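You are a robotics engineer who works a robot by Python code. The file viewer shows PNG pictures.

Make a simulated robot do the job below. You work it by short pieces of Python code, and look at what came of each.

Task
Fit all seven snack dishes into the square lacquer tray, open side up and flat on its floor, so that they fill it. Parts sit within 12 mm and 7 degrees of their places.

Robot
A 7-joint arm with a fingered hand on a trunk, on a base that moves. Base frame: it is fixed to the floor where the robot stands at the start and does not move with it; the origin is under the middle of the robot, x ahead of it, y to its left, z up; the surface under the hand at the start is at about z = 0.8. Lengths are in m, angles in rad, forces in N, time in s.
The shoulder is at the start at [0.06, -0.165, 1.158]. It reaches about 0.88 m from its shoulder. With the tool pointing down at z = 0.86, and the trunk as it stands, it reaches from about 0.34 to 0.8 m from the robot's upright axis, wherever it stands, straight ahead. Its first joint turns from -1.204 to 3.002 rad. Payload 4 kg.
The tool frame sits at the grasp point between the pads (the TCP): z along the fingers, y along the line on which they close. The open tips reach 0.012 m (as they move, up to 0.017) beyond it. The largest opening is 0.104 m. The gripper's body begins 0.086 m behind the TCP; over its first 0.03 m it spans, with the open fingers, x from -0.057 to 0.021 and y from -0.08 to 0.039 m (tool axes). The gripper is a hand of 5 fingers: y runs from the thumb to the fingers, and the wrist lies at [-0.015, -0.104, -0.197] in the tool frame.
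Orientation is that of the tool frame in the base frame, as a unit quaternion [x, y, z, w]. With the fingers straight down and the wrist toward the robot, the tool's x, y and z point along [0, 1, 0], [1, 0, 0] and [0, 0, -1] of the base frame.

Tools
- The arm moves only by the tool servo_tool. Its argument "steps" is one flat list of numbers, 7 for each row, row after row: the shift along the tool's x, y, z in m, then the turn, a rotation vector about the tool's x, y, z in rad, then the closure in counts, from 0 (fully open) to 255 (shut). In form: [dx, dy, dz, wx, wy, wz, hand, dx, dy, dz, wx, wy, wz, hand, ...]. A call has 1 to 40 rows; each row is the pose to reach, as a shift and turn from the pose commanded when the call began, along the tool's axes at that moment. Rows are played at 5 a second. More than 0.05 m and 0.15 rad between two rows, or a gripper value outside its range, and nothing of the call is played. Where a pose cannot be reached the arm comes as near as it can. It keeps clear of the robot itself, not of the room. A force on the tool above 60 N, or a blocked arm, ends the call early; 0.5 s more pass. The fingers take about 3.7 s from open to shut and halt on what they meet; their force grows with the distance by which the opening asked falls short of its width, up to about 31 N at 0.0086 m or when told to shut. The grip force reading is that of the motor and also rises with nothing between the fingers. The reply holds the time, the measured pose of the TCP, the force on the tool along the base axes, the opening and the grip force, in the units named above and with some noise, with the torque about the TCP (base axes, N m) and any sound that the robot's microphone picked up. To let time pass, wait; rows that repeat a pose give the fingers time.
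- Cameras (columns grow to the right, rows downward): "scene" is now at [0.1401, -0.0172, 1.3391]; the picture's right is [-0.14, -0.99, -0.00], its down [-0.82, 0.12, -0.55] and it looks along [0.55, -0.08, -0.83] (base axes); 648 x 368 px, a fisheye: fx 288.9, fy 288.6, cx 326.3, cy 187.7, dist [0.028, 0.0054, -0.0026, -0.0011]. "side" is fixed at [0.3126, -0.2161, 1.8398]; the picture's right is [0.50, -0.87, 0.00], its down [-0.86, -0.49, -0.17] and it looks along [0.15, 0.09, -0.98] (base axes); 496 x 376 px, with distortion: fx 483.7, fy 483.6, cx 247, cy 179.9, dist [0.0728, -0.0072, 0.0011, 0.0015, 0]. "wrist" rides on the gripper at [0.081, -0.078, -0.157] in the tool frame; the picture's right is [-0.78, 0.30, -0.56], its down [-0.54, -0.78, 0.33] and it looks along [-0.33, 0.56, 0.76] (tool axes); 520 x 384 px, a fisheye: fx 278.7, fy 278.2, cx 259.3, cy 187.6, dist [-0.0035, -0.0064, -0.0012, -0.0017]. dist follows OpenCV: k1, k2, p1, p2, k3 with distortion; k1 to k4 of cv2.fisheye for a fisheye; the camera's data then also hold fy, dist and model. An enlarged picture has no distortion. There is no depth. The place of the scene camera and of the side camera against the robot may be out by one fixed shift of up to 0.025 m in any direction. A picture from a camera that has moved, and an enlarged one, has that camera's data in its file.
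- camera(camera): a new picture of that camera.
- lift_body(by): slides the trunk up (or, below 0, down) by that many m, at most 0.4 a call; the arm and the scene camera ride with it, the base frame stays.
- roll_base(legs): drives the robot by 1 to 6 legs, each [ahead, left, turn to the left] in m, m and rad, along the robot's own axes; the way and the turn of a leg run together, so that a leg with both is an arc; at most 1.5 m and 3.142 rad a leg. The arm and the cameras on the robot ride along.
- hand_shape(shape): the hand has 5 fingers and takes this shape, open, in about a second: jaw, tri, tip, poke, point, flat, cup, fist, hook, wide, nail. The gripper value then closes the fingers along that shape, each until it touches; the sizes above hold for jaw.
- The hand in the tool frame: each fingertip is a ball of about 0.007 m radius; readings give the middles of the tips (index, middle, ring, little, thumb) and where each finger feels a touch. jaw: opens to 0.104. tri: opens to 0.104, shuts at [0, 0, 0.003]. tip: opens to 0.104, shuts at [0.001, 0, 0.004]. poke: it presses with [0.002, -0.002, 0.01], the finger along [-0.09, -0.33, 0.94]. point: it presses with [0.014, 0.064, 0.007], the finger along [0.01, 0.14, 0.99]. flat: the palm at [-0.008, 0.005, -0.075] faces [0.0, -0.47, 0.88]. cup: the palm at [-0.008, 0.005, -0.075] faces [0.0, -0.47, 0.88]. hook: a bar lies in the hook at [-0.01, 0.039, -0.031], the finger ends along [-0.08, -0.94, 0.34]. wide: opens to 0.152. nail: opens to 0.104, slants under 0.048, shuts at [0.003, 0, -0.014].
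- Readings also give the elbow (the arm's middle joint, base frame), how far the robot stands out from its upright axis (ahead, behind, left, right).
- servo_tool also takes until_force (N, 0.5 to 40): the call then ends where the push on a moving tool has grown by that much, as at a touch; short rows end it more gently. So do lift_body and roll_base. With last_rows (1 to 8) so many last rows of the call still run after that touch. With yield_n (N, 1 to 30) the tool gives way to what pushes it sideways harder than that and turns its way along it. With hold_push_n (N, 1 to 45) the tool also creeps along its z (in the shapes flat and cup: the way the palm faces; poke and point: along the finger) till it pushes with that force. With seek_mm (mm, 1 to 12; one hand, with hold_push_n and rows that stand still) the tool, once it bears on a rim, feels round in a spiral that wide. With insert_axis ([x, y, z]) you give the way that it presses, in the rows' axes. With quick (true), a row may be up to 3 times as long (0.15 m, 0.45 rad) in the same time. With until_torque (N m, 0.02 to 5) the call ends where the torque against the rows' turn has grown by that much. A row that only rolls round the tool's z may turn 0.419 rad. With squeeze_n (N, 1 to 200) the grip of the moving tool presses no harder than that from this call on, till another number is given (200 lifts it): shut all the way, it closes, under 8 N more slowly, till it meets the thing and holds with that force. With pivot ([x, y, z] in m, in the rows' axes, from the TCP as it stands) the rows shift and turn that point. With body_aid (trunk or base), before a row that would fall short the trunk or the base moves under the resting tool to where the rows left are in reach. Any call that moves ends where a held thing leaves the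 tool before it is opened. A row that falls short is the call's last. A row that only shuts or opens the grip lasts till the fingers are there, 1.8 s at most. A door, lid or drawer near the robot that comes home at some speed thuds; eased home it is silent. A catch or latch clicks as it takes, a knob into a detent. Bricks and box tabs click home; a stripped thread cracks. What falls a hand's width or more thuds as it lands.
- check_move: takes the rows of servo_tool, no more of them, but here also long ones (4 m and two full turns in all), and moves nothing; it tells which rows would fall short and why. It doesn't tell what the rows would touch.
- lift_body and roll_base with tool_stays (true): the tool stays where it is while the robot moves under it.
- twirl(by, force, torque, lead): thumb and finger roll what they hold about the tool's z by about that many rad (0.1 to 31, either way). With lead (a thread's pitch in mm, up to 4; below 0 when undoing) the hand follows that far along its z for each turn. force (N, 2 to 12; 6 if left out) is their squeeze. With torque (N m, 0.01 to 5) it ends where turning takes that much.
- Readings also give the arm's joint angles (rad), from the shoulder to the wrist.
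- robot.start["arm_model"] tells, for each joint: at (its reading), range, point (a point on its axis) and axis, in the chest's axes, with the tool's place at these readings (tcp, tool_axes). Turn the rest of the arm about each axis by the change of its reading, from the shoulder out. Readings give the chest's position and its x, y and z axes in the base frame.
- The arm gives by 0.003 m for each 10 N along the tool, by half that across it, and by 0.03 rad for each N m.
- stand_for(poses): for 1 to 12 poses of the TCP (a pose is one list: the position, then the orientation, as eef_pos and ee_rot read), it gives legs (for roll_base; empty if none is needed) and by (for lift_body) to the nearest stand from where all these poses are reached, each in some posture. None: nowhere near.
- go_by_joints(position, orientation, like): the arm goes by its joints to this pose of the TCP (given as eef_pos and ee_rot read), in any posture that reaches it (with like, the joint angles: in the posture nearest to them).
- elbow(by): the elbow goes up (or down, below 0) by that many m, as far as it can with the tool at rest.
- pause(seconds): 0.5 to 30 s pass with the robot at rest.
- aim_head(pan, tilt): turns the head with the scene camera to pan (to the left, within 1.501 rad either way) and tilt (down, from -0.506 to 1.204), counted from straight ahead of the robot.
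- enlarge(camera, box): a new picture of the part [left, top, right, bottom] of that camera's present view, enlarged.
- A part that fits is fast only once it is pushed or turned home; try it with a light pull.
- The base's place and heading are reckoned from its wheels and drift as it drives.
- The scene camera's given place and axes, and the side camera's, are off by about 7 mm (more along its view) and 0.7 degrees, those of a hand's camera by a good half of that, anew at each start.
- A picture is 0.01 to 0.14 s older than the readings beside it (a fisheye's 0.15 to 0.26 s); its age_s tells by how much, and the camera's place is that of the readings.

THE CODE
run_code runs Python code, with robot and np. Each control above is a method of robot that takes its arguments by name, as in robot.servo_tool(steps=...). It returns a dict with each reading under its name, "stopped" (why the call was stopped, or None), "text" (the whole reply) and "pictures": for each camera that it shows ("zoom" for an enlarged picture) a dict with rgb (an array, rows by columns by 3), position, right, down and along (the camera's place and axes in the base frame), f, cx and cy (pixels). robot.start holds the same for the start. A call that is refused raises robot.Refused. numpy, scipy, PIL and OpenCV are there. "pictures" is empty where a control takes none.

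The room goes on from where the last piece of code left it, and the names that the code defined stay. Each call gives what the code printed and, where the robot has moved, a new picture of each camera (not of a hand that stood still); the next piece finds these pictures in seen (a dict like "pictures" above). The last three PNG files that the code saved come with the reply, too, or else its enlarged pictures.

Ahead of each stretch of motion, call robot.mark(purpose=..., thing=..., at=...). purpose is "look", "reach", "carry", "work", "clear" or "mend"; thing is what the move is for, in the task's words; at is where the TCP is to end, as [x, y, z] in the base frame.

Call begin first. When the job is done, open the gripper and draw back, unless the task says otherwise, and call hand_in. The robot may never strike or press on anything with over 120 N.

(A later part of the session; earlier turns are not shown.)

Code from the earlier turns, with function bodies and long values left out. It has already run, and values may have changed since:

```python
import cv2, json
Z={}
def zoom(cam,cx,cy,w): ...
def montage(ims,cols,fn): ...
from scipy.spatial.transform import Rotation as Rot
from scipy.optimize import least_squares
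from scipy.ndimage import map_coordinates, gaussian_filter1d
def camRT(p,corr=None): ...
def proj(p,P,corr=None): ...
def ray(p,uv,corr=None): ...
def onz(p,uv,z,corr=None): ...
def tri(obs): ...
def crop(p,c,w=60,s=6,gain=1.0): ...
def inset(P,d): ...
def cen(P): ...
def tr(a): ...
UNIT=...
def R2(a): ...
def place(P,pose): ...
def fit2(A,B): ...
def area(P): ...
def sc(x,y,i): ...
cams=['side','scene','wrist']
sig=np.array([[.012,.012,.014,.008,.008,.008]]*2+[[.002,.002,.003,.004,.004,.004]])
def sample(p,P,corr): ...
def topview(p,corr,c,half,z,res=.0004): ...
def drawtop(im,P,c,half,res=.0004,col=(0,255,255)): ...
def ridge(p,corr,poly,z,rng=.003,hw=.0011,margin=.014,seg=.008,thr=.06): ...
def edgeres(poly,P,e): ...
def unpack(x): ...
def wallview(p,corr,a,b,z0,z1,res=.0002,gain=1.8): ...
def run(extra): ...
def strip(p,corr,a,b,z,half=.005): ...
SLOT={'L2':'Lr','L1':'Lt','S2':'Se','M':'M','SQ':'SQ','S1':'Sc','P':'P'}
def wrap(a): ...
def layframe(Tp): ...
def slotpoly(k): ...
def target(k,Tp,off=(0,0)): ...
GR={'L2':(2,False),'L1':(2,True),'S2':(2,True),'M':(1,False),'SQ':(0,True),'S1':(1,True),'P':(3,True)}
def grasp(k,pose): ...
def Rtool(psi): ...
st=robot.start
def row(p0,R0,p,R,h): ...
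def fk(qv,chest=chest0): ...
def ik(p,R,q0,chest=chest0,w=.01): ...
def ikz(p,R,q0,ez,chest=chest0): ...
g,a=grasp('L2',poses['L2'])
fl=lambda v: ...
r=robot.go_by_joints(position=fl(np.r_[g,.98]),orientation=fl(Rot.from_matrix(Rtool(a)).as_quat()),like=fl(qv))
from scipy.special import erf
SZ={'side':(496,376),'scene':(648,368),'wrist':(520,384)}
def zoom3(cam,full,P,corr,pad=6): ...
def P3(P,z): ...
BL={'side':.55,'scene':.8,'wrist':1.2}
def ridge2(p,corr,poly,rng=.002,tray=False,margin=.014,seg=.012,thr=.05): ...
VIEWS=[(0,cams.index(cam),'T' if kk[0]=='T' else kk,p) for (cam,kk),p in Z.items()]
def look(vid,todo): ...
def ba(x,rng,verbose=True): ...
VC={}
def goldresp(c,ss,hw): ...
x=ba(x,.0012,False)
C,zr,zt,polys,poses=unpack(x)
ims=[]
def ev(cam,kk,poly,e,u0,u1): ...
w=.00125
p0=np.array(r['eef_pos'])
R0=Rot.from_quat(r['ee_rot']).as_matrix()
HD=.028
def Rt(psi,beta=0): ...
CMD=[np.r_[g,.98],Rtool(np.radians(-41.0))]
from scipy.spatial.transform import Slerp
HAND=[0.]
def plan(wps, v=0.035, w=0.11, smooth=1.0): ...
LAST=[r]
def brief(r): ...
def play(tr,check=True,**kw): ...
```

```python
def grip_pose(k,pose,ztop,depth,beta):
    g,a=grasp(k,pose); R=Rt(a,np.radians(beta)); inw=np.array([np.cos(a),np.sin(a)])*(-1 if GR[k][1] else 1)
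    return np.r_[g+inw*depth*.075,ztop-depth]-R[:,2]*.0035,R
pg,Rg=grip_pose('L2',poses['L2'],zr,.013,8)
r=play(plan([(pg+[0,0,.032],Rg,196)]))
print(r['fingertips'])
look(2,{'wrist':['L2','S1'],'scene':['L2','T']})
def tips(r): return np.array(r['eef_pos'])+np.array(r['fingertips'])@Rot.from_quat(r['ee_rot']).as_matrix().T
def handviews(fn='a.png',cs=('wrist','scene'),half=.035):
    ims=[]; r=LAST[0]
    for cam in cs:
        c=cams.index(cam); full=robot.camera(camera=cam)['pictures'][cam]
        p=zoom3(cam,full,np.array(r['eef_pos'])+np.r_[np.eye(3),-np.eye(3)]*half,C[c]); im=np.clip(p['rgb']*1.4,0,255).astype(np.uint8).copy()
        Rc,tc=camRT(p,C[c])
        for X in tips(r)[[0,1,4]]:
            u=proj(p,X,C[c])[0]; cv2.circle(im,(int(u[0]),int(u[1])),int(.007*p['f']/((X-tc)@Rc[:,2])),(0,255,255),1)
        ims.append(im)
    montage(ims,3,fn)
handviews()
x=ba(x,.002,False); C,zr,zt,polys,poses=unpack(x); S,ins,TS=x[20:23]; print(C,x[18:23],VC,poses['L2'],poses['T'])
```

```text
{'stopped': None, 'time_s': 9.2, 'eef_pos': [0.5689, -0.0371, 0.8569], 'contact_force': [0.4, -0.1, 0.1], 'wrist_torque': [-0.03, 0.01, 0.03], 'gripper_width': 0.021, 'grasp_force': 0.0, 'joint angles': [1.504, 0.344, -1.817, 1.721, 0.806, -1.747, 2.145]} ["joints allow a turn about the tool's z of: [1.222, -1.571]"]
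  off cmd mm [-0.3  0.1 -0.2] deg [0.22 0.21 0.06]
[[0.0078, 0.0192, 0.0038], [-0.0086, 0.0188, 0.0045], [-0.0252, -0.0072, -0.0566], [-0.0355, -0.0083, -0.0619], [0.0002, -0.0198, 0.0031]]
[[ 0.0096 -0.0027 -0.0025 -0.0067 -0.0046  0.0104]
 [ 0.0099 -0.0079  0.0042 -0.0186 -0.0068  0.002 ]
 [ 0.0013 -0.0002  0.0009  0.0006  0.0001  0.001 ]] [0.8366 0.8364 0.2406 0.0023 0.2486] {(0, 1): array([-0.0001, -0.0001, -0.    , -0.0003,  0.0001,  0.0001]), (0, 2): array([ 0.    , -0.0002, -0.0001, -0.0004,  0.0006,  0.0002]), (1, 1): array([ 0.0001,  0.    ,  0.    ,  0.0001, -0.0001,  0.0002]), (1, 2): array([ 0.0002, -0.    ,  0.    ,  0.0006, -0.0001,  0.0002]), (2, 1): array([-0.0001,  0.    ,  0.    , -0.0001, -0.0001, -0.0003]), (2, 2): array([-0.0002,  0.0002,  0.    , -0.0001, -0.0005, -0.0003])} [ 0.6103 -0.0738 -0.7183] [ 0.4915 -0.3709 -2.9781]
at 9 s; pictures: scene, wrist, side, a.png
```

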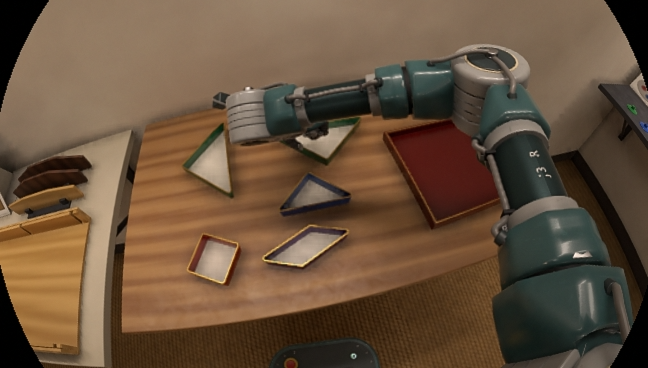

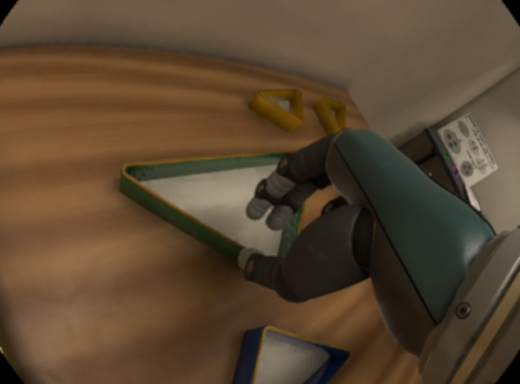

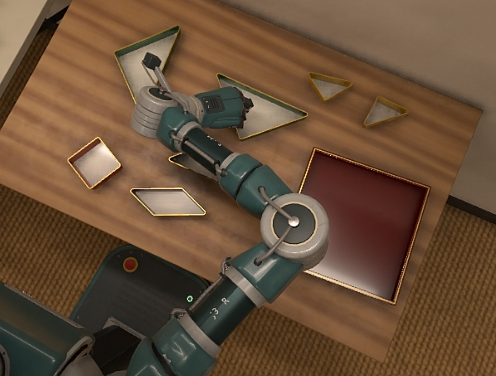

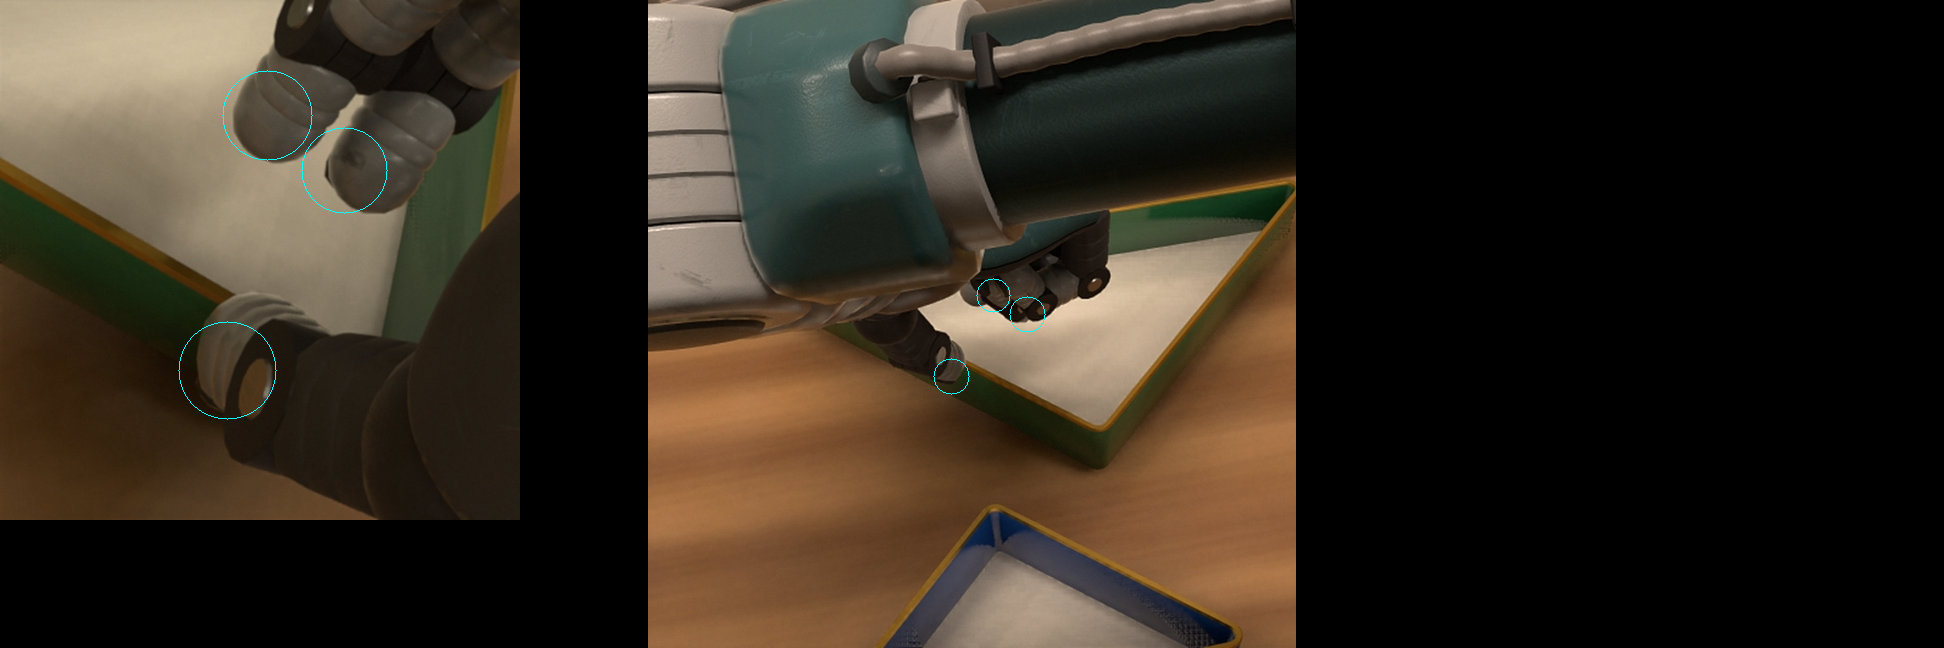

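```python
pg,Rg=grip_pose('L2',poses['L2'],zr,.013,8); print(pg)
r=play(plan([(pg,Rg,205,.012)]),until_force=6)
assert r['stopped'] is None
r=play([(pg,Rg,255)]*3,check=False,squeeze_n=25); print(r['text'])
handviews()
```

```text
[ 0.5697 -0.0383  0.8271]
{'stopped': None, 'time_s': 11.0, 'eef_pos': [0.5714, -0.0381, 0.8279], 'contact_force': [0.9, 0.7, 0.0], 'wrist_torque': [0.03, 0.0, 0.04], 'gripper_width': 0.0201, 'grasp_force': 0.0, 'joint angles': [1.452, 0.335, -1.84, 1.684, 0.757, -1.712, 2.157]} ["joints allow a turn about the tool's z of: [1.222, -1.571]"]
  off cmd mm [1.7 0.2 0.8] deg [0.22 0.21 0.08]
{'stopped': None, 'time_s': 12.7, 'eef_pos': [0.5714, -0.038, 0.8278], 'contact_force': [0.4, -0.3, 1.1], 'wrist_torque': [0.0, -0.05, -0.03], 'gripper_width': 0.0001, 'grasp_force': 25.2, 'joint angles': [1.452, 0.335, -1.84, 1.684, 0.757, -1.714, 2.159]} ['mean force: [0.38, -0.45, 0.12]', 'touch: [[0.0083, 0.0014, 0.0043], [-0.0073, 0.001, 0.0034], -, -, [-0.0004, -0.0022, 0.003]]', "joints allow a turn about the tool's z of: [1.222, -1.571]"]
  off cmd mm [1.7 0.3 0.7] deg [0.27 0.11 0.08]
time_s: 12.7
eef_pos: [0.5714, -0.038, 0.8278]
ee_rot: [0.908, 0.413, 0.029, 0.061]
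contact_force: [0.4, -0.3, 1.1]
mean force: [0.38, -0.45, 0.12]
wrist_torque: [0.0, -0.05, -0.03]
gripper_width: 0.0001
grasp_force: 25.2
shape: tri
fingertips: [[0.0079, 0.0055, 0.0036], [-0.0067, 0.0048, 0.0031], [-0.0245, -0.0073, -0.0615], [-0.0359, -0.0073, -0.067], [-0.0001, -0.0069, 0.0027]]
touch: [[0.0083, 0.0014, 0.0043], [-0.0073, 0.001, 0.0034], -, -, [-0.0004, -0.0022, 0.003]]
joint angles: [1.452, 0.335, -1.84, 1.684, 0.757, -1.714, 2.159]
elbow: [0.3848, -0.2582, 1.1067]
joints allow a turn about the tool's z of: [1.222, -1.571]
trunk travel left (down, up): [-0.644, 0.266]
robot x, y, heading: [-0.0029, 0.0004, 0.0]
stands out: [0.605, 0.24, 0.24, 0.327]
chest position: [0.004, -0.0003, 1.1488]
chest axes: [[1.0, 0.0001, -0.003], [0.0, 1.0, 0.0015], [0.003, -0.0015, 1.0]]
head pan, tilt: [-0.145, 0.983]
at 13 s; pictures: scene, wrist, side, a.png
```

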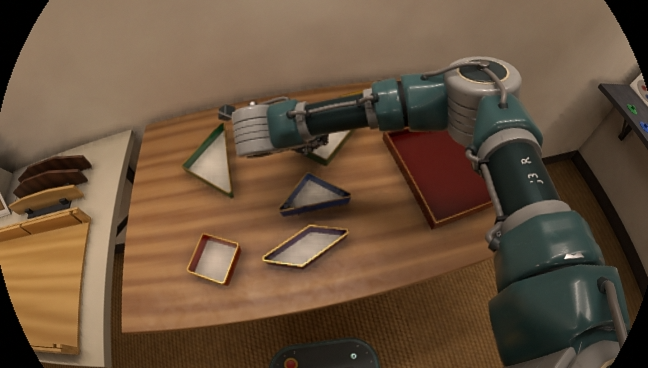

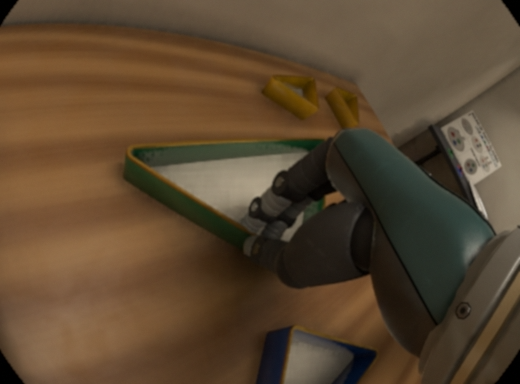

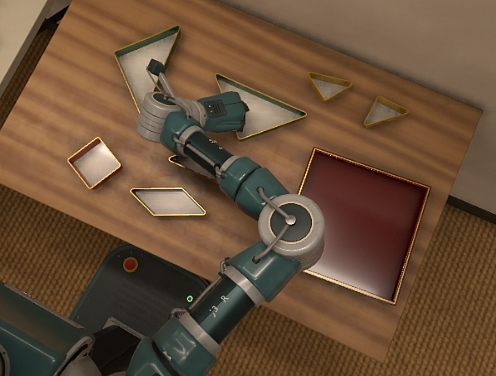

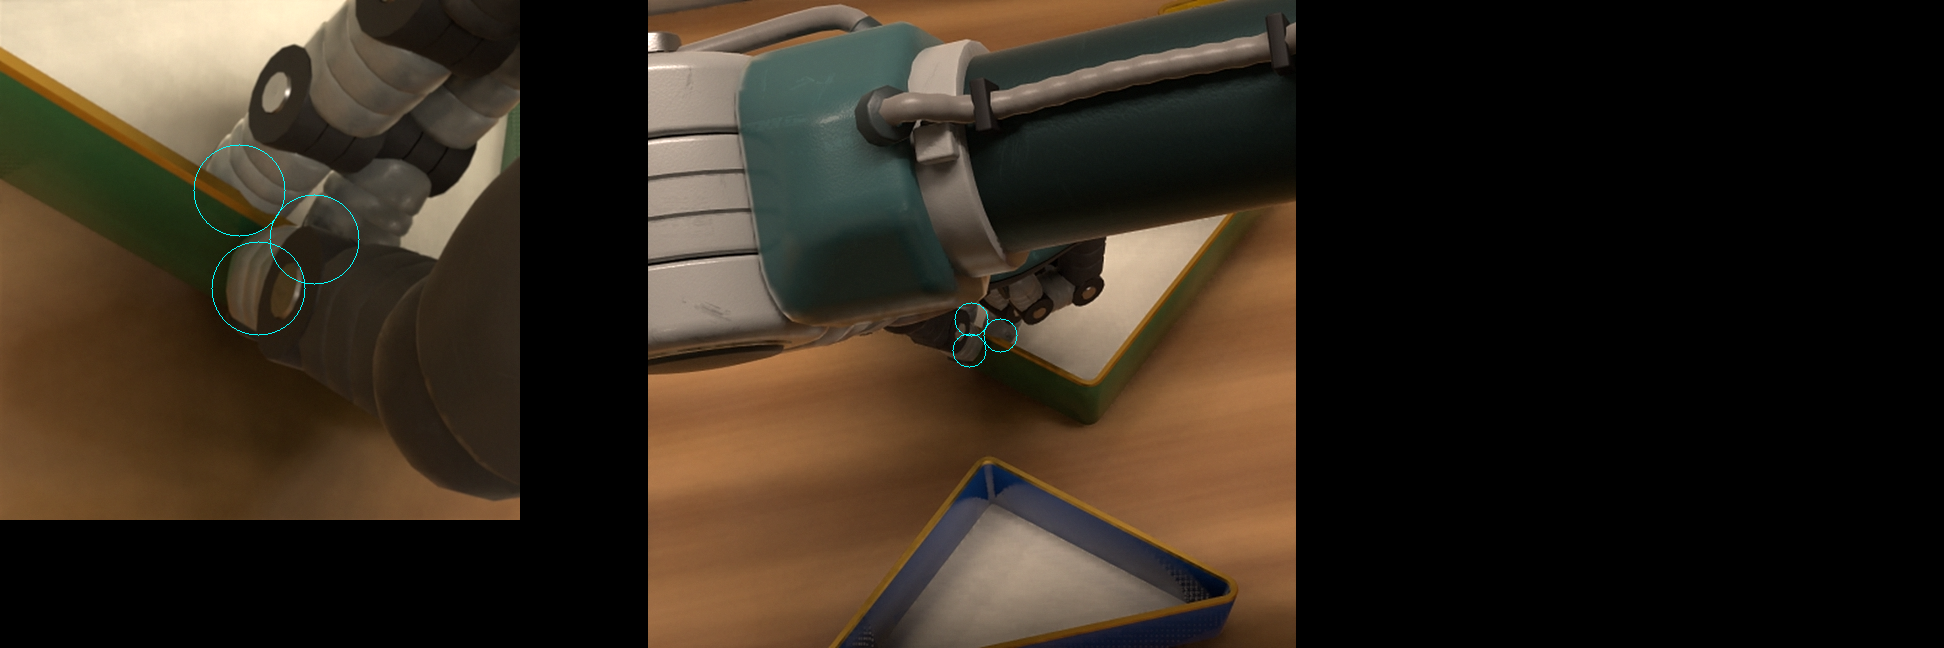

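```python
def rim3(k): return P3(inset(UNIT[k]*S,ins) if k!='T' else UNIT[k]*TS,0)
def w3(k,X): return rim3(k)@X[1].T+X[0]
def X6(pose,z): return (np.r_[pose[:2],z],Rot.from_euler('z',pose[2]).as_matrix())
def lineres(poly,p,o,corr):
    tc,d=ray(p,o[:,1:3],corr); e=o[:,0].astype(int); a=poly[e]; t=np.roll(poly,-1,0)[e]-a
    n=np.cross(t,d); n/=np.linalg.norm(n,axis=1,keepdims=True); return ((tc-a)*n).sum(1)
def rob(d,c=.6): return np.sign(d)*np.sqrt(np.log1p((d/c)**2))*c
def fit6(k,X,views,rngs=(.005,.002,.001),prior=(.01,.01,.01,.1,.1,.1),verbose=True):
    X0=X; y=np.zeros(6); mk=lambda y:(X0[0]+y[:3],Rot.from_rotvec(y[3:]).as_matrix()@X0[1])
    for rng in rngs:
        ob=[(p,cc,ridge2(p,cc,w3(k,X),rng,k=='T',margin=.011,seg=.012 if k[0] in 'LT' else .008)) for p,cc in views]; ob=[o for o in ob if len(o[2])]
        for c in ([3,.6] if rng>.0015 else [.6]):
            f=lambda y:np.r_[y/prior,rob(np.concatenate([lineres(w3(k,mk(y)),p,o,cc) for p,cc,o in ob])/.0004,c)]
            so=least_squares(f,y,x_scale='jac'); y=so.x
        X=mk(y)
    if verbose:
        for p,cc,o in ob:
            d=lineres(w3(k,X),p,o,cc)*1000; print('   ',p['cam'],[(int(e),int((np.abs(d[o[:,0]==e])<.4).sum()),float(np.median(d[o[:,0]==e]).round(2))) for e in np.unique(o[:,0])])
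        print('  ',k,'at',X[0],'yaw',round(np.degrees(np.arctan2(X[1][1,0],X[1][0,0])),2),'up',X[1][:,2],'corner z',w3(k,X)[:,2],'sd',np.sqrt(np.diag(np.linalg.inv(so.jac.T@so.jac))))
    return X
def camfix(cam,views,c0,rngs=(.003,.001),vs=(.001,.001,.001,.002,.002,.002)):
    # views: (picture, name, X) of things that stand still
    y=np.zeros(6)
    for rng in rngs:
        ob=[(p,w3(k,X),ridge2(p,c0+y,w3(k,X),rng,k=='T')) for p,k,X in views]; ob=[o for o in ob if len(o[2])]
        if not ob: return c0
        for c in ([3,.6] if rng>.0015 else [.6]):
            y=least_squares(lambda y:np.r_[y/vs,rob(np.concatenate([lineres(P,p,o,c0+y) for p,P,o in ob])/.0004,c)],y,x_scale='jac').x
    d=np.concatenate([lineres(P,p,o,c0+y) for p,P,o in ob]); print('   fix',cam,y,int((np.abs(d)<.0003).sum()),'/',len(d))
    return c0+y
def overlay(views,items,fn='a.png'):
    ims=[]
    for p,cc in views:
        im=np.clip(p['rgb']*1.35,0,255).astype(np.uint8).copy()
        for P,col in items:
            for i in range(len(P)):
                for u in proj(p,P[i]+np.linspace(0,1,25)[:,None]*(P[(i+1)%len(P)]-P[i]),cc):
                    if np.abs(u).max()<5000: cv2.circle(im,(int(round(u[0]*16)),int(round(u[1]*16))),10,col,-1,cv2.LINE_AA,4)
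        ims.append(im)
    montage(ims,3,fn)
def tool(): r=LAST[0]; return np.array(r['eef_pos']),Rot.from_quat(r['ee_rot']).as_matrix()
def mul(A,B): return (A[0]+A[1]@B[0],A[1]@B[1])
def inv(A): return (-A[1].T@A[0],A[1].T)
def shots(k,X,cs=cams,pad=8):
    out=[]
    for cam in cs:
        c=cams.index(cam); full=robot.camera(camera=cam)['pictures'][cam]; p=zoom3(cam,full,w3(k,X),C[c],pad)
        if p is not None: out.append((p,C[c]))
    return out
V=shots('L2',X6(poses['L2'],zr)); X=fit6('L2',X6(poses['L2'],zr),V); INH=mul(inv(tool()),X)
robot.mark(purpose='carry',thing='first large triangular snack dish',at=fl(np.r_[grasp('L2',target('L2',poses['T']))[0],.836]))
r=play(plan([(pg+[0,0,.01],Rg,255,.008),(pg+[0,0,.055],Rg,255,.018)])); print(r['touch'])
X=mul(tool(),INH); V=shots('L2',X); X=fit6('L2',X,V,rngs=(.008,.004,.002,.001)); overlay(V,[(w3('L2',X),(0,255,255))])
```

```text
side [(0, 10, 0.16), (1, 17, 0.1), (2, 3, 0.18)]
    scene [(0, 4, -0.31)]
    wrist [(1, 12, -0.09), (2, 6, 0.02)]
   L2 at [ 0.6075 -0.0718  0.8401] yaw -41.13 up [-0.0271  0.018   0.9995] corner z [0.8381 0.8433 0.8388] sd [0.0003 0.0002 0.0005 0.0066 0.0079 0.0028]
{'stopped': None, 'time_s': 14.4, 'eef_pos': [0.5693, -0.0393, 0.8832], 'contact_force': [-0.3, -0.4, -2.2], 'wrist_torque': [0.06, 0.07, -0.01], 'gripper_width': 0.0001, 'grasp_force': 24.8, 'joint angles': [1.539, 0.361, -1.784, 1.749, 0.833, -1.782, 2.117]} ['touch: [[0.0069, 0.0016, 0.0021], [-0.0082, 0.0032, 0.0035], -, -, [0.0, -0.0016, 0.0043]]', "joints allow a turn about the tool's z of: [1.222, -4.538]"]
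  off cmd mm [-0.4 -1.   1.1] deg [ 0.01  0.11 -0.04]
[[0.0069, 0.0016, 0.0021], [-0.0082, 0.0032, 0.0035], None, None, [0.0, -0.0016, 0.0043]]
    side [(0, 11, -0.0), (1, 2, 0.64), (2, 1, 0.95)]
    scene [(0, 0, 3.33), (2, 2, -0.1)]
    wrist [(1, 2, 0.04), (2, 3, 0.42)]
   L2 at [ 0.5992 -0.0735  0.8975] yaw -42.67 up [0.0985 0.0253 0.9948] corner z [0.9052 0.8962 0.8913] sd [0.0007 0.0003 0.0013 0.0111 0.0067 0.0055]
at 14 s; pictures: scene, wrist, side, a.png
```

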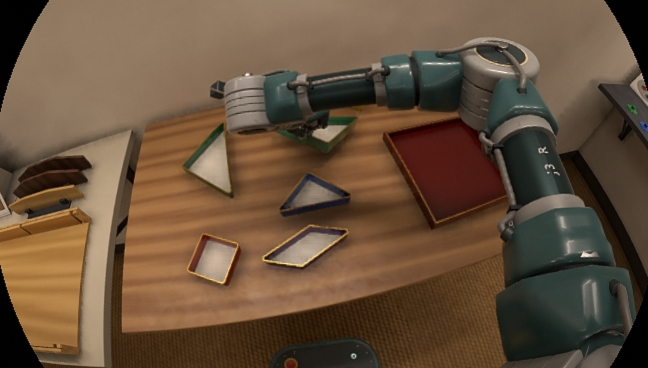

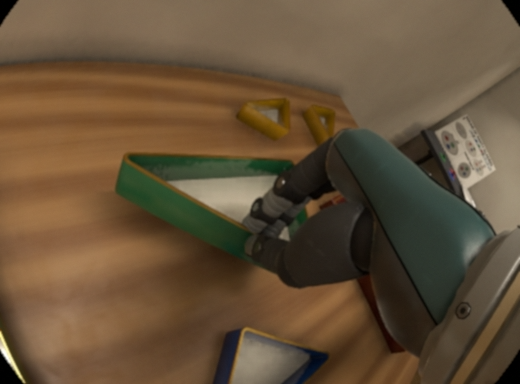

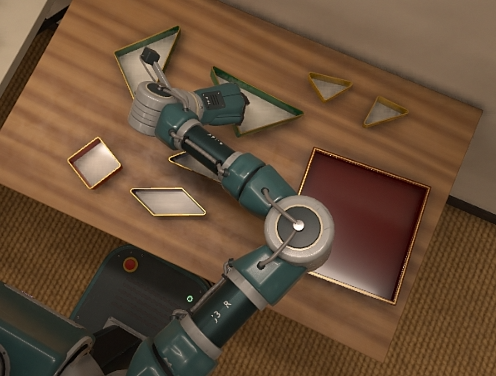

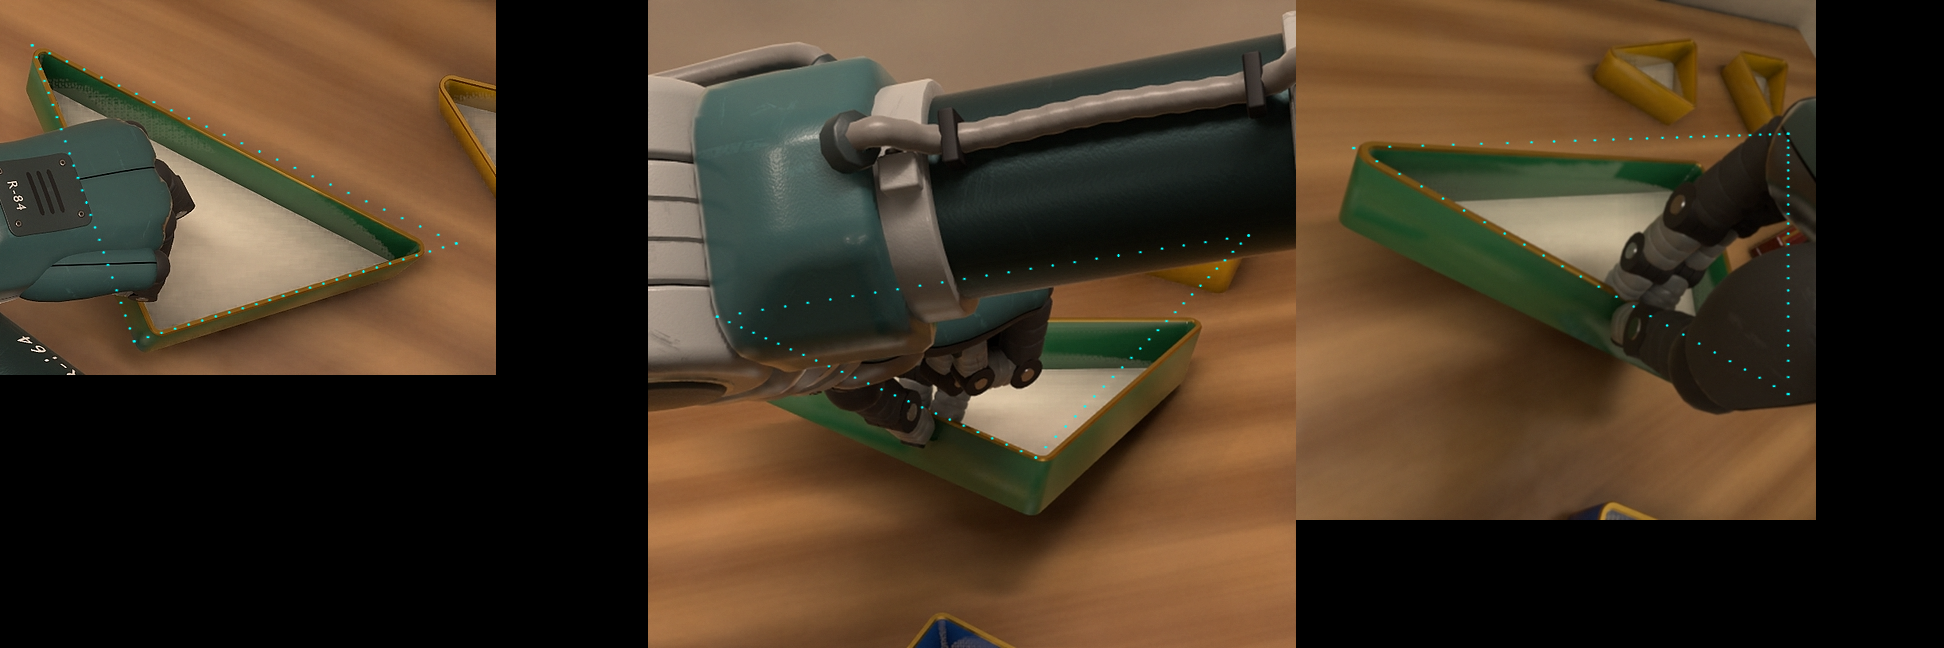

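```python
def score(k,X,views):
    P=w3(k,X); tot=0; ss=np.arange(-.0042,.0043,.0003)
    for p,cc in views:
        for e in range(len(P)):
            a,b=P[e],P[(e+1)%len(P)]; t=(b-a); n=np.array([-t[1],t[0],0]); n/=np.linalg.norm(n)
            c,ok=sample(p,a+np.linspace(.12,.88,8)[:,None,None]*t+ss[None,:,None]*n,cc)
            for ci in c: tot+=min(goldresp(ci,ss,.0011)[np.abs(ss)<.0016].max(),.25)
    return tot
def sample(p,P,corr):
    uv=proj(p,P.reshape(-1,3),corr); H,W=p['rgb'].shape[:2]
    ok=(uv[:,0]>=0)&(uv[:,0]<=W-1)&(uv[:,1]>=0)&(uv[:,1]<=H-1)
    if 'fl' not in p: p['fl']=[np.ascontiguousarray(p['rgb'][:,:,i],dtype=np.float32) for i in range(3)]
    c=np.stack([map_coordinates(p['fl'][i],[uv[:,1],uv[:,0]],order=1) for i in range(3)],1).astype(float)
    return c.reshape(P.shape),ok.reshape(P.shape[:-1])
def sagged(INH,a,b=0):
    R=Rot.from_rotvec([a,b,0]).as_matrix(); c=np.array([0,0,.0035]); return mul((c-R@c,R),INH)
def findsag(k,INH,V,rg=np.arange(-30,31,1.5)):
    sc_=[score(k,mul(tool(),sagged(INH,np.radians(a))),V) for a in rg]; a=rg[int(np.argmax(sc_))]; print('   sag',a,round(max(sc_),2))
    return mul(tool(),sagged(INH,np.radians(a)))
X=findsag('L2',INH,V); X=fit6('L2',X,V); overlay(V,[(w3('L2',X),(0,255,255))])
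INH0=INH; INH=mul(inv(tool()),X); print(np.degrees(Rot.from_matrix(INH[1]@INH0[1].T).as_rotvec()),inv(INH0)[0],inv(INH)[0])
```

```text
sag 19.5 4.38
    side [(0, 11, 0.04), (1, 10, 0.39), (2, 2, 0.49)]
    scene [(0, 11, -0.04), (1, 1, 0.86), (2, 2, -0.16)]
    wrist [(0, 1, -0.03), (1, 4, -0.74), (2, 4, -0.01)]
   L2 at [ 0.606  -0.0702  0.8752] yaw -38.11 up [ 0.249  -0.2088  0.9457] corner z [0.8923 0.8396 0.894 ] sd [0.0003 0.0002 0.0004 0.0043 0.004  0.0025]
[20.9697  0.4168 -3.003 ] [-0.0498  0.0017 -0.0107] [-0.0479  0.0016 -0.008 ]
at 14 s; pictures: a.png
```

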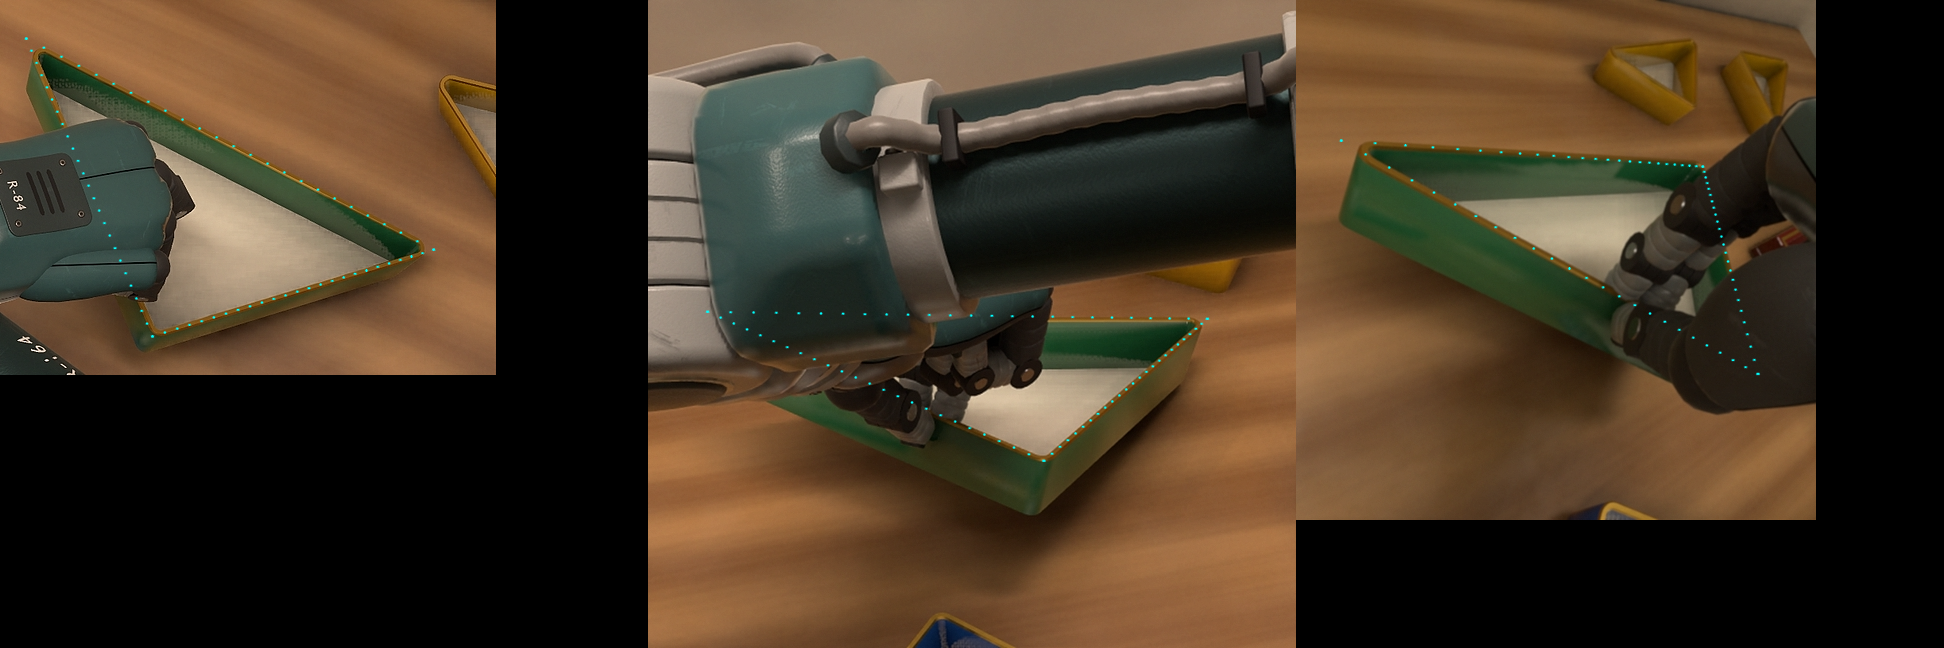

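```python
g,a=grasp('L2',poses['L2'])
r=play(plan([(pg+[-.005,-.02,.068],Rt(a,np.radians(24)),255,.012)],w=.06),squeeze_n=32); print(r['touch'],r['fingertips'])
def inhand(k,rg=np.arange(-9,10,1.5),cs=cams,fn='a.png'):
    global INH,V,X
    V=shots(k,mul(tool(),INH),cs); X=fit6(k,findsag(k,INH,V,rg),V); overlay(V,[(w3(k,X),(0,255,255))],fn)
    N=mul(inv(tool()),X); print('   turned in hand',np.degrees(Rot.from_matrix(N[1]@INH[1].T).as_rotvec()),'tcp in dish',inv(INH)[0],inv(N)[0]); INH=N
inhand('L2')
```

```text
{'stopped': None, 'time_s': 16.2, 'eef_pos': [0.5642, -0.0581, 0.8959], 'contact_force': [0.2, -0.1, -2.5], 'wrist_torque': [0.07, 0.1, 0.01], 'gripper_width': 0.0001, 'grasp_force': 31.5, 'joint angles': [1.632, 0.297, -1.977, 1.84, 0.717, -1.908, 2.279]} ['touch: [[0.0098, 0.0025, 0.0017], [-0.0091, 0.0027, 0.0031], -, -, [0.0006, -0.0019, 0.0046]]', "joints allow a turn about the tool's z of: [0.873, -1.92]"]
  off cmd mm [-0.5  0.2  0.8] deg [-0.1  -0.01  0.19]
[[0.0098, 0.0025, 0.0017], [-0.0091, 0.0027, 0.0031], None, None, [0.0006, -0.0019, 0.0046]] [[0.0114, 0.0052, 0.0047], [-0.0089, 0.0075, 0.0037], [-0.0256, -0.0042, -0.0663], [-0.0372, -0.0046, -0.0707], [0.0006, -0.0063, 0.0018]]
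   sag -9.0 4.72
    side [(0, 11, -0.01), (1, 12, 0.08), (2, 3, 0.05)]
    scene [(0, 5, 0.05), (2, 1, 0.52)]
    wrist [(0, 0, -1.0), (1, 17, -0.0), (2, 6, -0.06)]
   L2 at [ 0.6086 -0.0883  0.8981] yaw -35.95 up [ 0.1102 -0.0122  0.9938] corner z [0.9063 0.8907 0.8975] sd [0.0002 0.0002 0.0003 0.0033 0.0037 0.0026]
   turned in hand [ 2.5136 -1.8533 -3.3526] tcp in dish [-0.0479  0.0016 -0.008 ] [-0.0532 -0.0012 -0.0075]
at 16 s; pictures: scene, wrist, side, a.png
```

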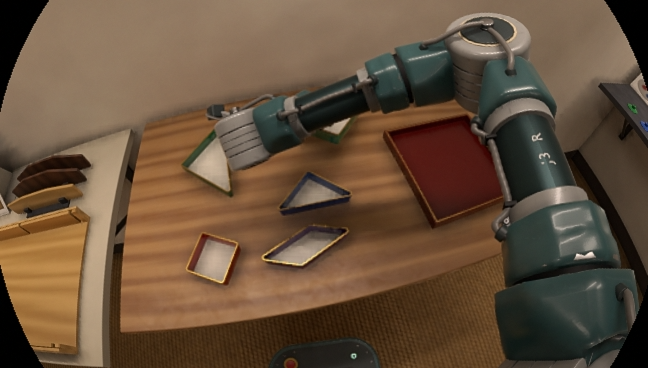

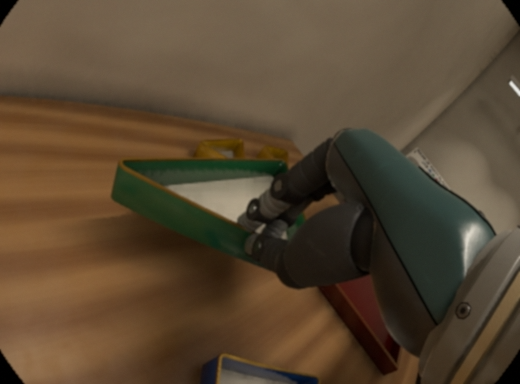

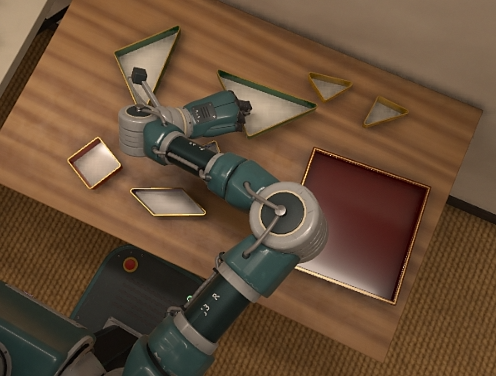

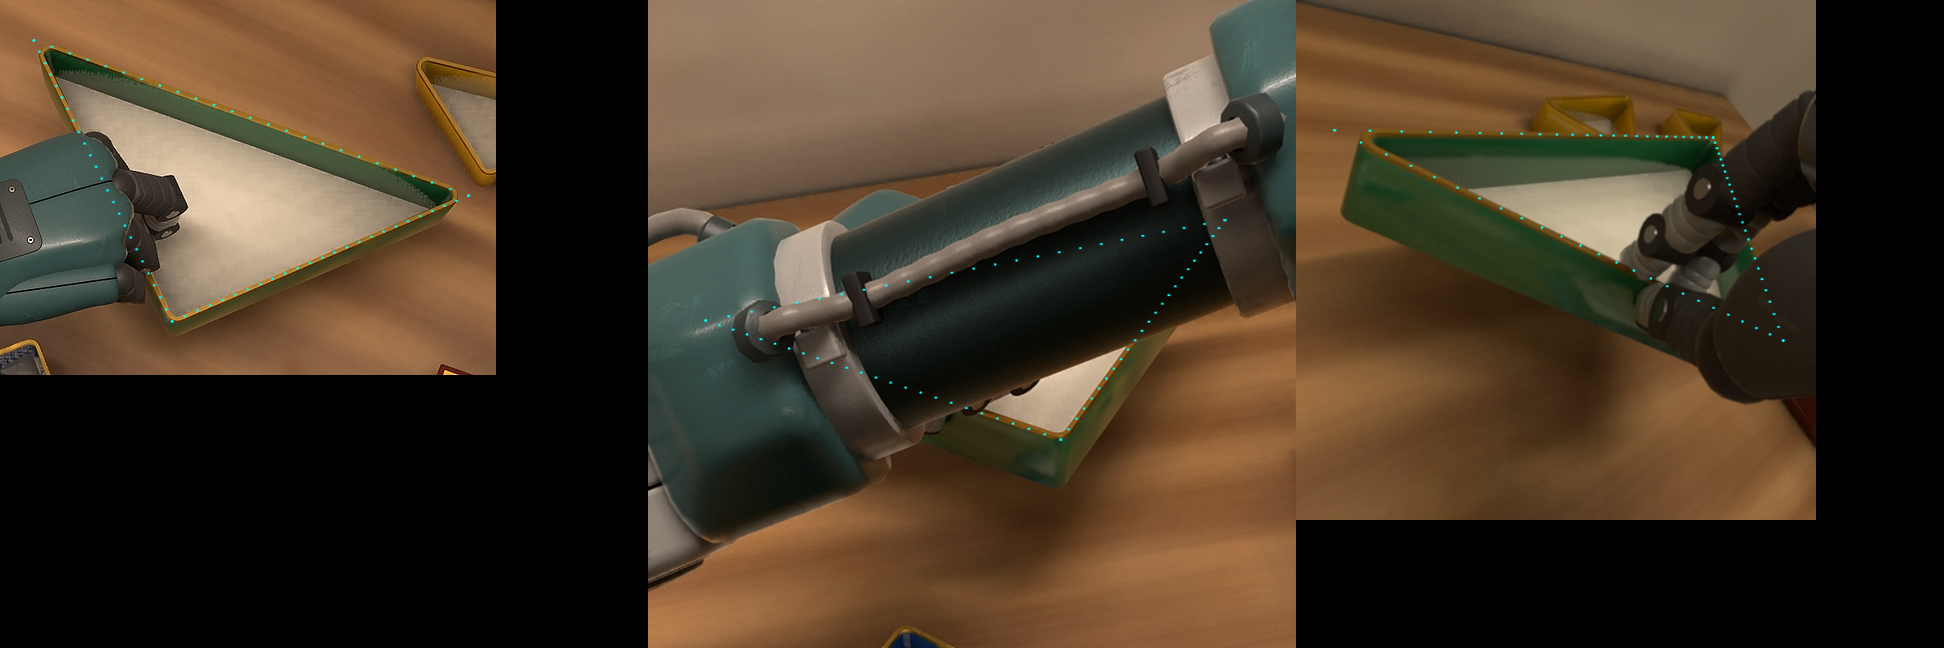

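```python
dz=zr-.8346; ZFL=.8155+dz; ZTOP=ZFL+HD; print(ZFL,ZTOP)
OFF={'L2':(.0008,.0013),'L1':(.0013,.0008),'S2':(-.0005,.0035),'M':(-.0006,-.0006),'SQ':(-.0017,.0021),'S1':(-.0008,.003),'P':(-.001,.0015)}
def goal(k,off,h,sag=0):
    Xg=X6(target(k,poses['T'],off),ZTOP+h); p,R=mul(Xg,inv(INH))
    return p,R@Rot.from_rotvec([np.radians(sag)*(-1 if GR[k][1] else 1),0,0]).as_matrix()
p1,R1=goal('L2',(-.012,.001),.05,2); p2,R2_=goal('L2',(-.012,.001),.036,2); print(p1,R1)
tr_=plan([(p1,R1,255,.022),(p2,R2_,255,.01)],w=.1,smooth=1.5); print(len(tr_),[round(float(w3('L2',mul(a[:2],INH))[:,2].min()-HD),3) for a in tr_])
r=play(tr_); print(r['fingertips'])
inhand('L2')
```

```text
0.8175020681981668 0.8455020681981669
[ 0.4495 -0.3476  0.888 ] [[-0.7573  0.6004  0.2572]
 [ 0.6502  0.6556  0.3839]
 [ 0.0619  0.4579 -0.8868]]
21 [0.861, 0.861, 0.861, 0.86, 0.86, 0.859, 0.859, 0.859, 0.859, 0.859, 0.859, 0.859, 0.86, 0.86, 0.86, 0.861, 0.861, 0.858, 0.853, 0.85, 0.848]
Traceback (most recent call last):
  File "code24", line 9, in <module>
    r=play(tr_); print(r['fingertips'])
  File "code18", line 31, in play
    c=robot.check_move(steps=rows); assert 'would fall short' not in c,c['text']
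                                           ^^^^^^^^^^^^^^^^^^^^^^^^^^^
AssertionError: would fall short: row 14 (row 14: the arm can't take that pose from this posture; short by 0.006 m and 0.035 rad; another posture of the arm reaches the last pose; with body_aid the robot looks for a place from which the rows are in reach)
fingertips at the last pose, as now bent (base frame): [[0.446, -0.335, 0.873], [0.462, -0.347, 0.873], [0.449, -0.392, 0.929], [0.457, -0.402, 0.932], [0.447, -0.351, 0.87]]
at 16 s; pictures: scene, wrist, side
```

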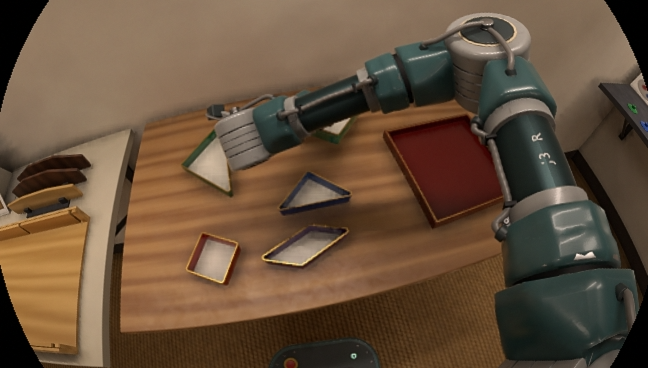

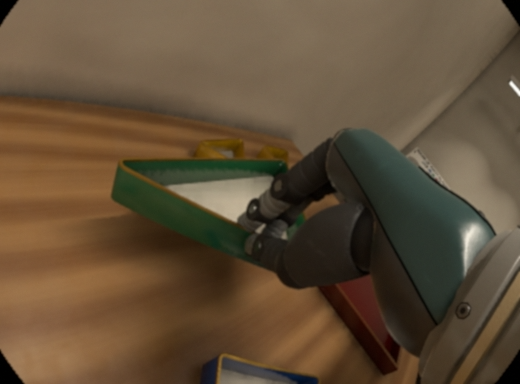

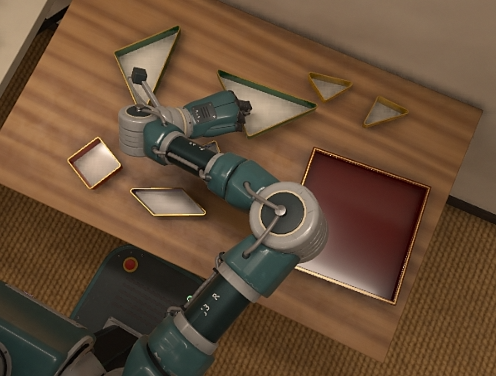

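```python
def simq(tr):
    qv=np.array(LAST[0]['joint angles']); ch=np.array(LAST[0]['chest position'])
    for i,a in enumerate(tr):
        qv,e1,e2=ik(a[0],a[1],qv,ch); print(i+1,qv.round(2),round(e1,4),fk(qv,ch)[2][3].round(2))
simq(tr_)
for v,w_ in [(.018,.07),(.015,.06)]:
    t2=plan([(p1,R1,255,v),(p2,R2_,255,.01)],w=w_,smooth=1.5); print(len(t2),robot.check_move(steps=fl([row(*CMD,*a) for a in t2]))['text'].split('\n')[0])
print(LAST[0]['text'])
```

```text
1 [ 1.63  0.33 -1.98  1.86  0.7  -1.89  2.27] 0.0 [ 0.39 -0.25  1.16]
2 [ 1.63  0.38 -1.99  1.92  0.65 -1.87  2.25] 0.0 [ 0.38 -0.27  1.16]
3 [ 1.65  0.45 -2.02  2.    0.59 -1.81  2.22] 0.0 [ 0.37 -0.29  1.16]
4 [ 1.64  0.56 -2.03  2.09  0.49 -1.74  2.16] 0.0 [ 0.36 -0.33  1.16]
5 [ 1.64  0.68 -2.05  2.17  0.38 -1.65  2.09] 0.0 [ 0.34 -0.36  1.15]
6 [ 1.64  0.81 -2.06  2.24  0.28 -1.54  2.01] 0.0 [ 0.31 -0.4   1.15]
7 [ 1.63  0.94 -2.07  2.28  0.19 -1.39  1.92] 0.0 [ 0.28 -0.43  1.15]
8 [ 1.63  1.08 -2.08  2.31  0.11 -1.23  1.84] 0.0 [ 0.24 -0.45  1.14]
9 [ 1.63  1.21 -2.09  2.32  0.06 -1.04  1.75] 0.0 [ 0.2  -0.47  1.14]
10 [ 1.63  1.34 -2.09  2.3   0.04 -0.83  1.66] 0.0 [ 0.16 -0.49  1.14]
11 [ 1.64  1.44 -2.1   2.27  0.05 -0.62  1.55] 0.0 [ 0.12 -0.5   1.14]
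12 [ 1.66  1.53 -2.1   2.23  0.13 -0.42  1.4 ] 0.0 [ 0.09 -0.5   1.14]
13 [ 1.63  1.6  -2.06  2.17  0.39 -0.22  1.07] 0.0 [ 0.07 -0.5   1.14]
14 [ 1.6   1.64 -2.01  2.09  1.49 -0.12 -0.08] 0.0001 [ 0.05 -0.5   1.14]
15 [ 2.06  1.71 -2.41  2.01  2.23 -0.29 -0.91] 0.0 [ 0.04 -0.5   1.11]
16 [ 2.2   1.75 -2.5   1.92  2.42 -0.47 -1.15] 0.0 [ 0.03 -0.5   1.1 ]
17 [ 2.22  1.75 -2.52  1.82  2.55 -0.62 -1.32] 0.0 [ 0.03 -0.5   1.1 ]
18 [ 2.18  1.72 -2.51  1.75  2.65 -0.71 -1.45] 0.0 [ 0.04 -0.5   1.11]
19 [ 2.16  1.69 -2.51  1.71  2.72 -0.76 -1.53] 0.0 [ 0.05 -0.5   1.11]
20 [ 2.14  1.68 -2.51  1.7   2.75 -0.76 -1.56] 0.0 [ 0.05 -0.5   1.12]
21 [ 2.13  1.68 -2.51  1.7   2.76 -0.76 -1.58] 0.0 [ 0.05 -0.5   1.12]
27 every row is in reach
31 would fall short: row 22 (row 22: the arm can't take that pose from this posture; short by 0.009 m and 0.052 rad; another posture of the arm reaches the last pose; with body_aid the robot looks for a place from which the rows are in reach)
time_s: 16.2
eef_pos: [0.5642, -0.0581, 0.8959]
ee_rot: [0.89, 0.406, 0.086, 0.19]
contact_force: [0.2, -0.1, -2.5]
wrist_torque: [0.07, 0.1, 0.01]
gripper_width: 0.0001
grasp_force: 31.5
shape: tri
fingertips: [[0.0114, 0.0052, 0.0047], [-0.0089, 0.0075, 0.0037], [-0.0256, -0.0042, -0.0663], [-0.0372, -0.0046, -0.0707], [0.0006, -0.0063, 0.0018]]
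touch: [[0.0098, 0.0025, 0.0017], [-0.0091, 0.0027, 0.0031], -, -, [0.0006, -0.0019, 0.0046]]
joint angles: [1.632, 0.297, -1.977, 1.84, 0.717, -1.908, 2.279]
elbow: [0.3894, -0.248, 1.1569]
joints allow a turn about the tool's z of: [0.873, -1.92]
trunk travel left (down, up): [-0.644, 0.266]
robot x, y, heading: [-0.0029, 0.0004, 0.0]
stands out: [0.591, 0.24, 0.24, 0.316]
chest position: [0.0029, -0.0012, 1.1445]
chest axes: [[1.0, 0.0, -0.0032], [0.0, 1.0, 0.0014], [0.0032, -0.0014, 1.0]]
head pan, tilt: [-0.145, 0.983]
at 16 s; pictures: scene, wrist, side
```

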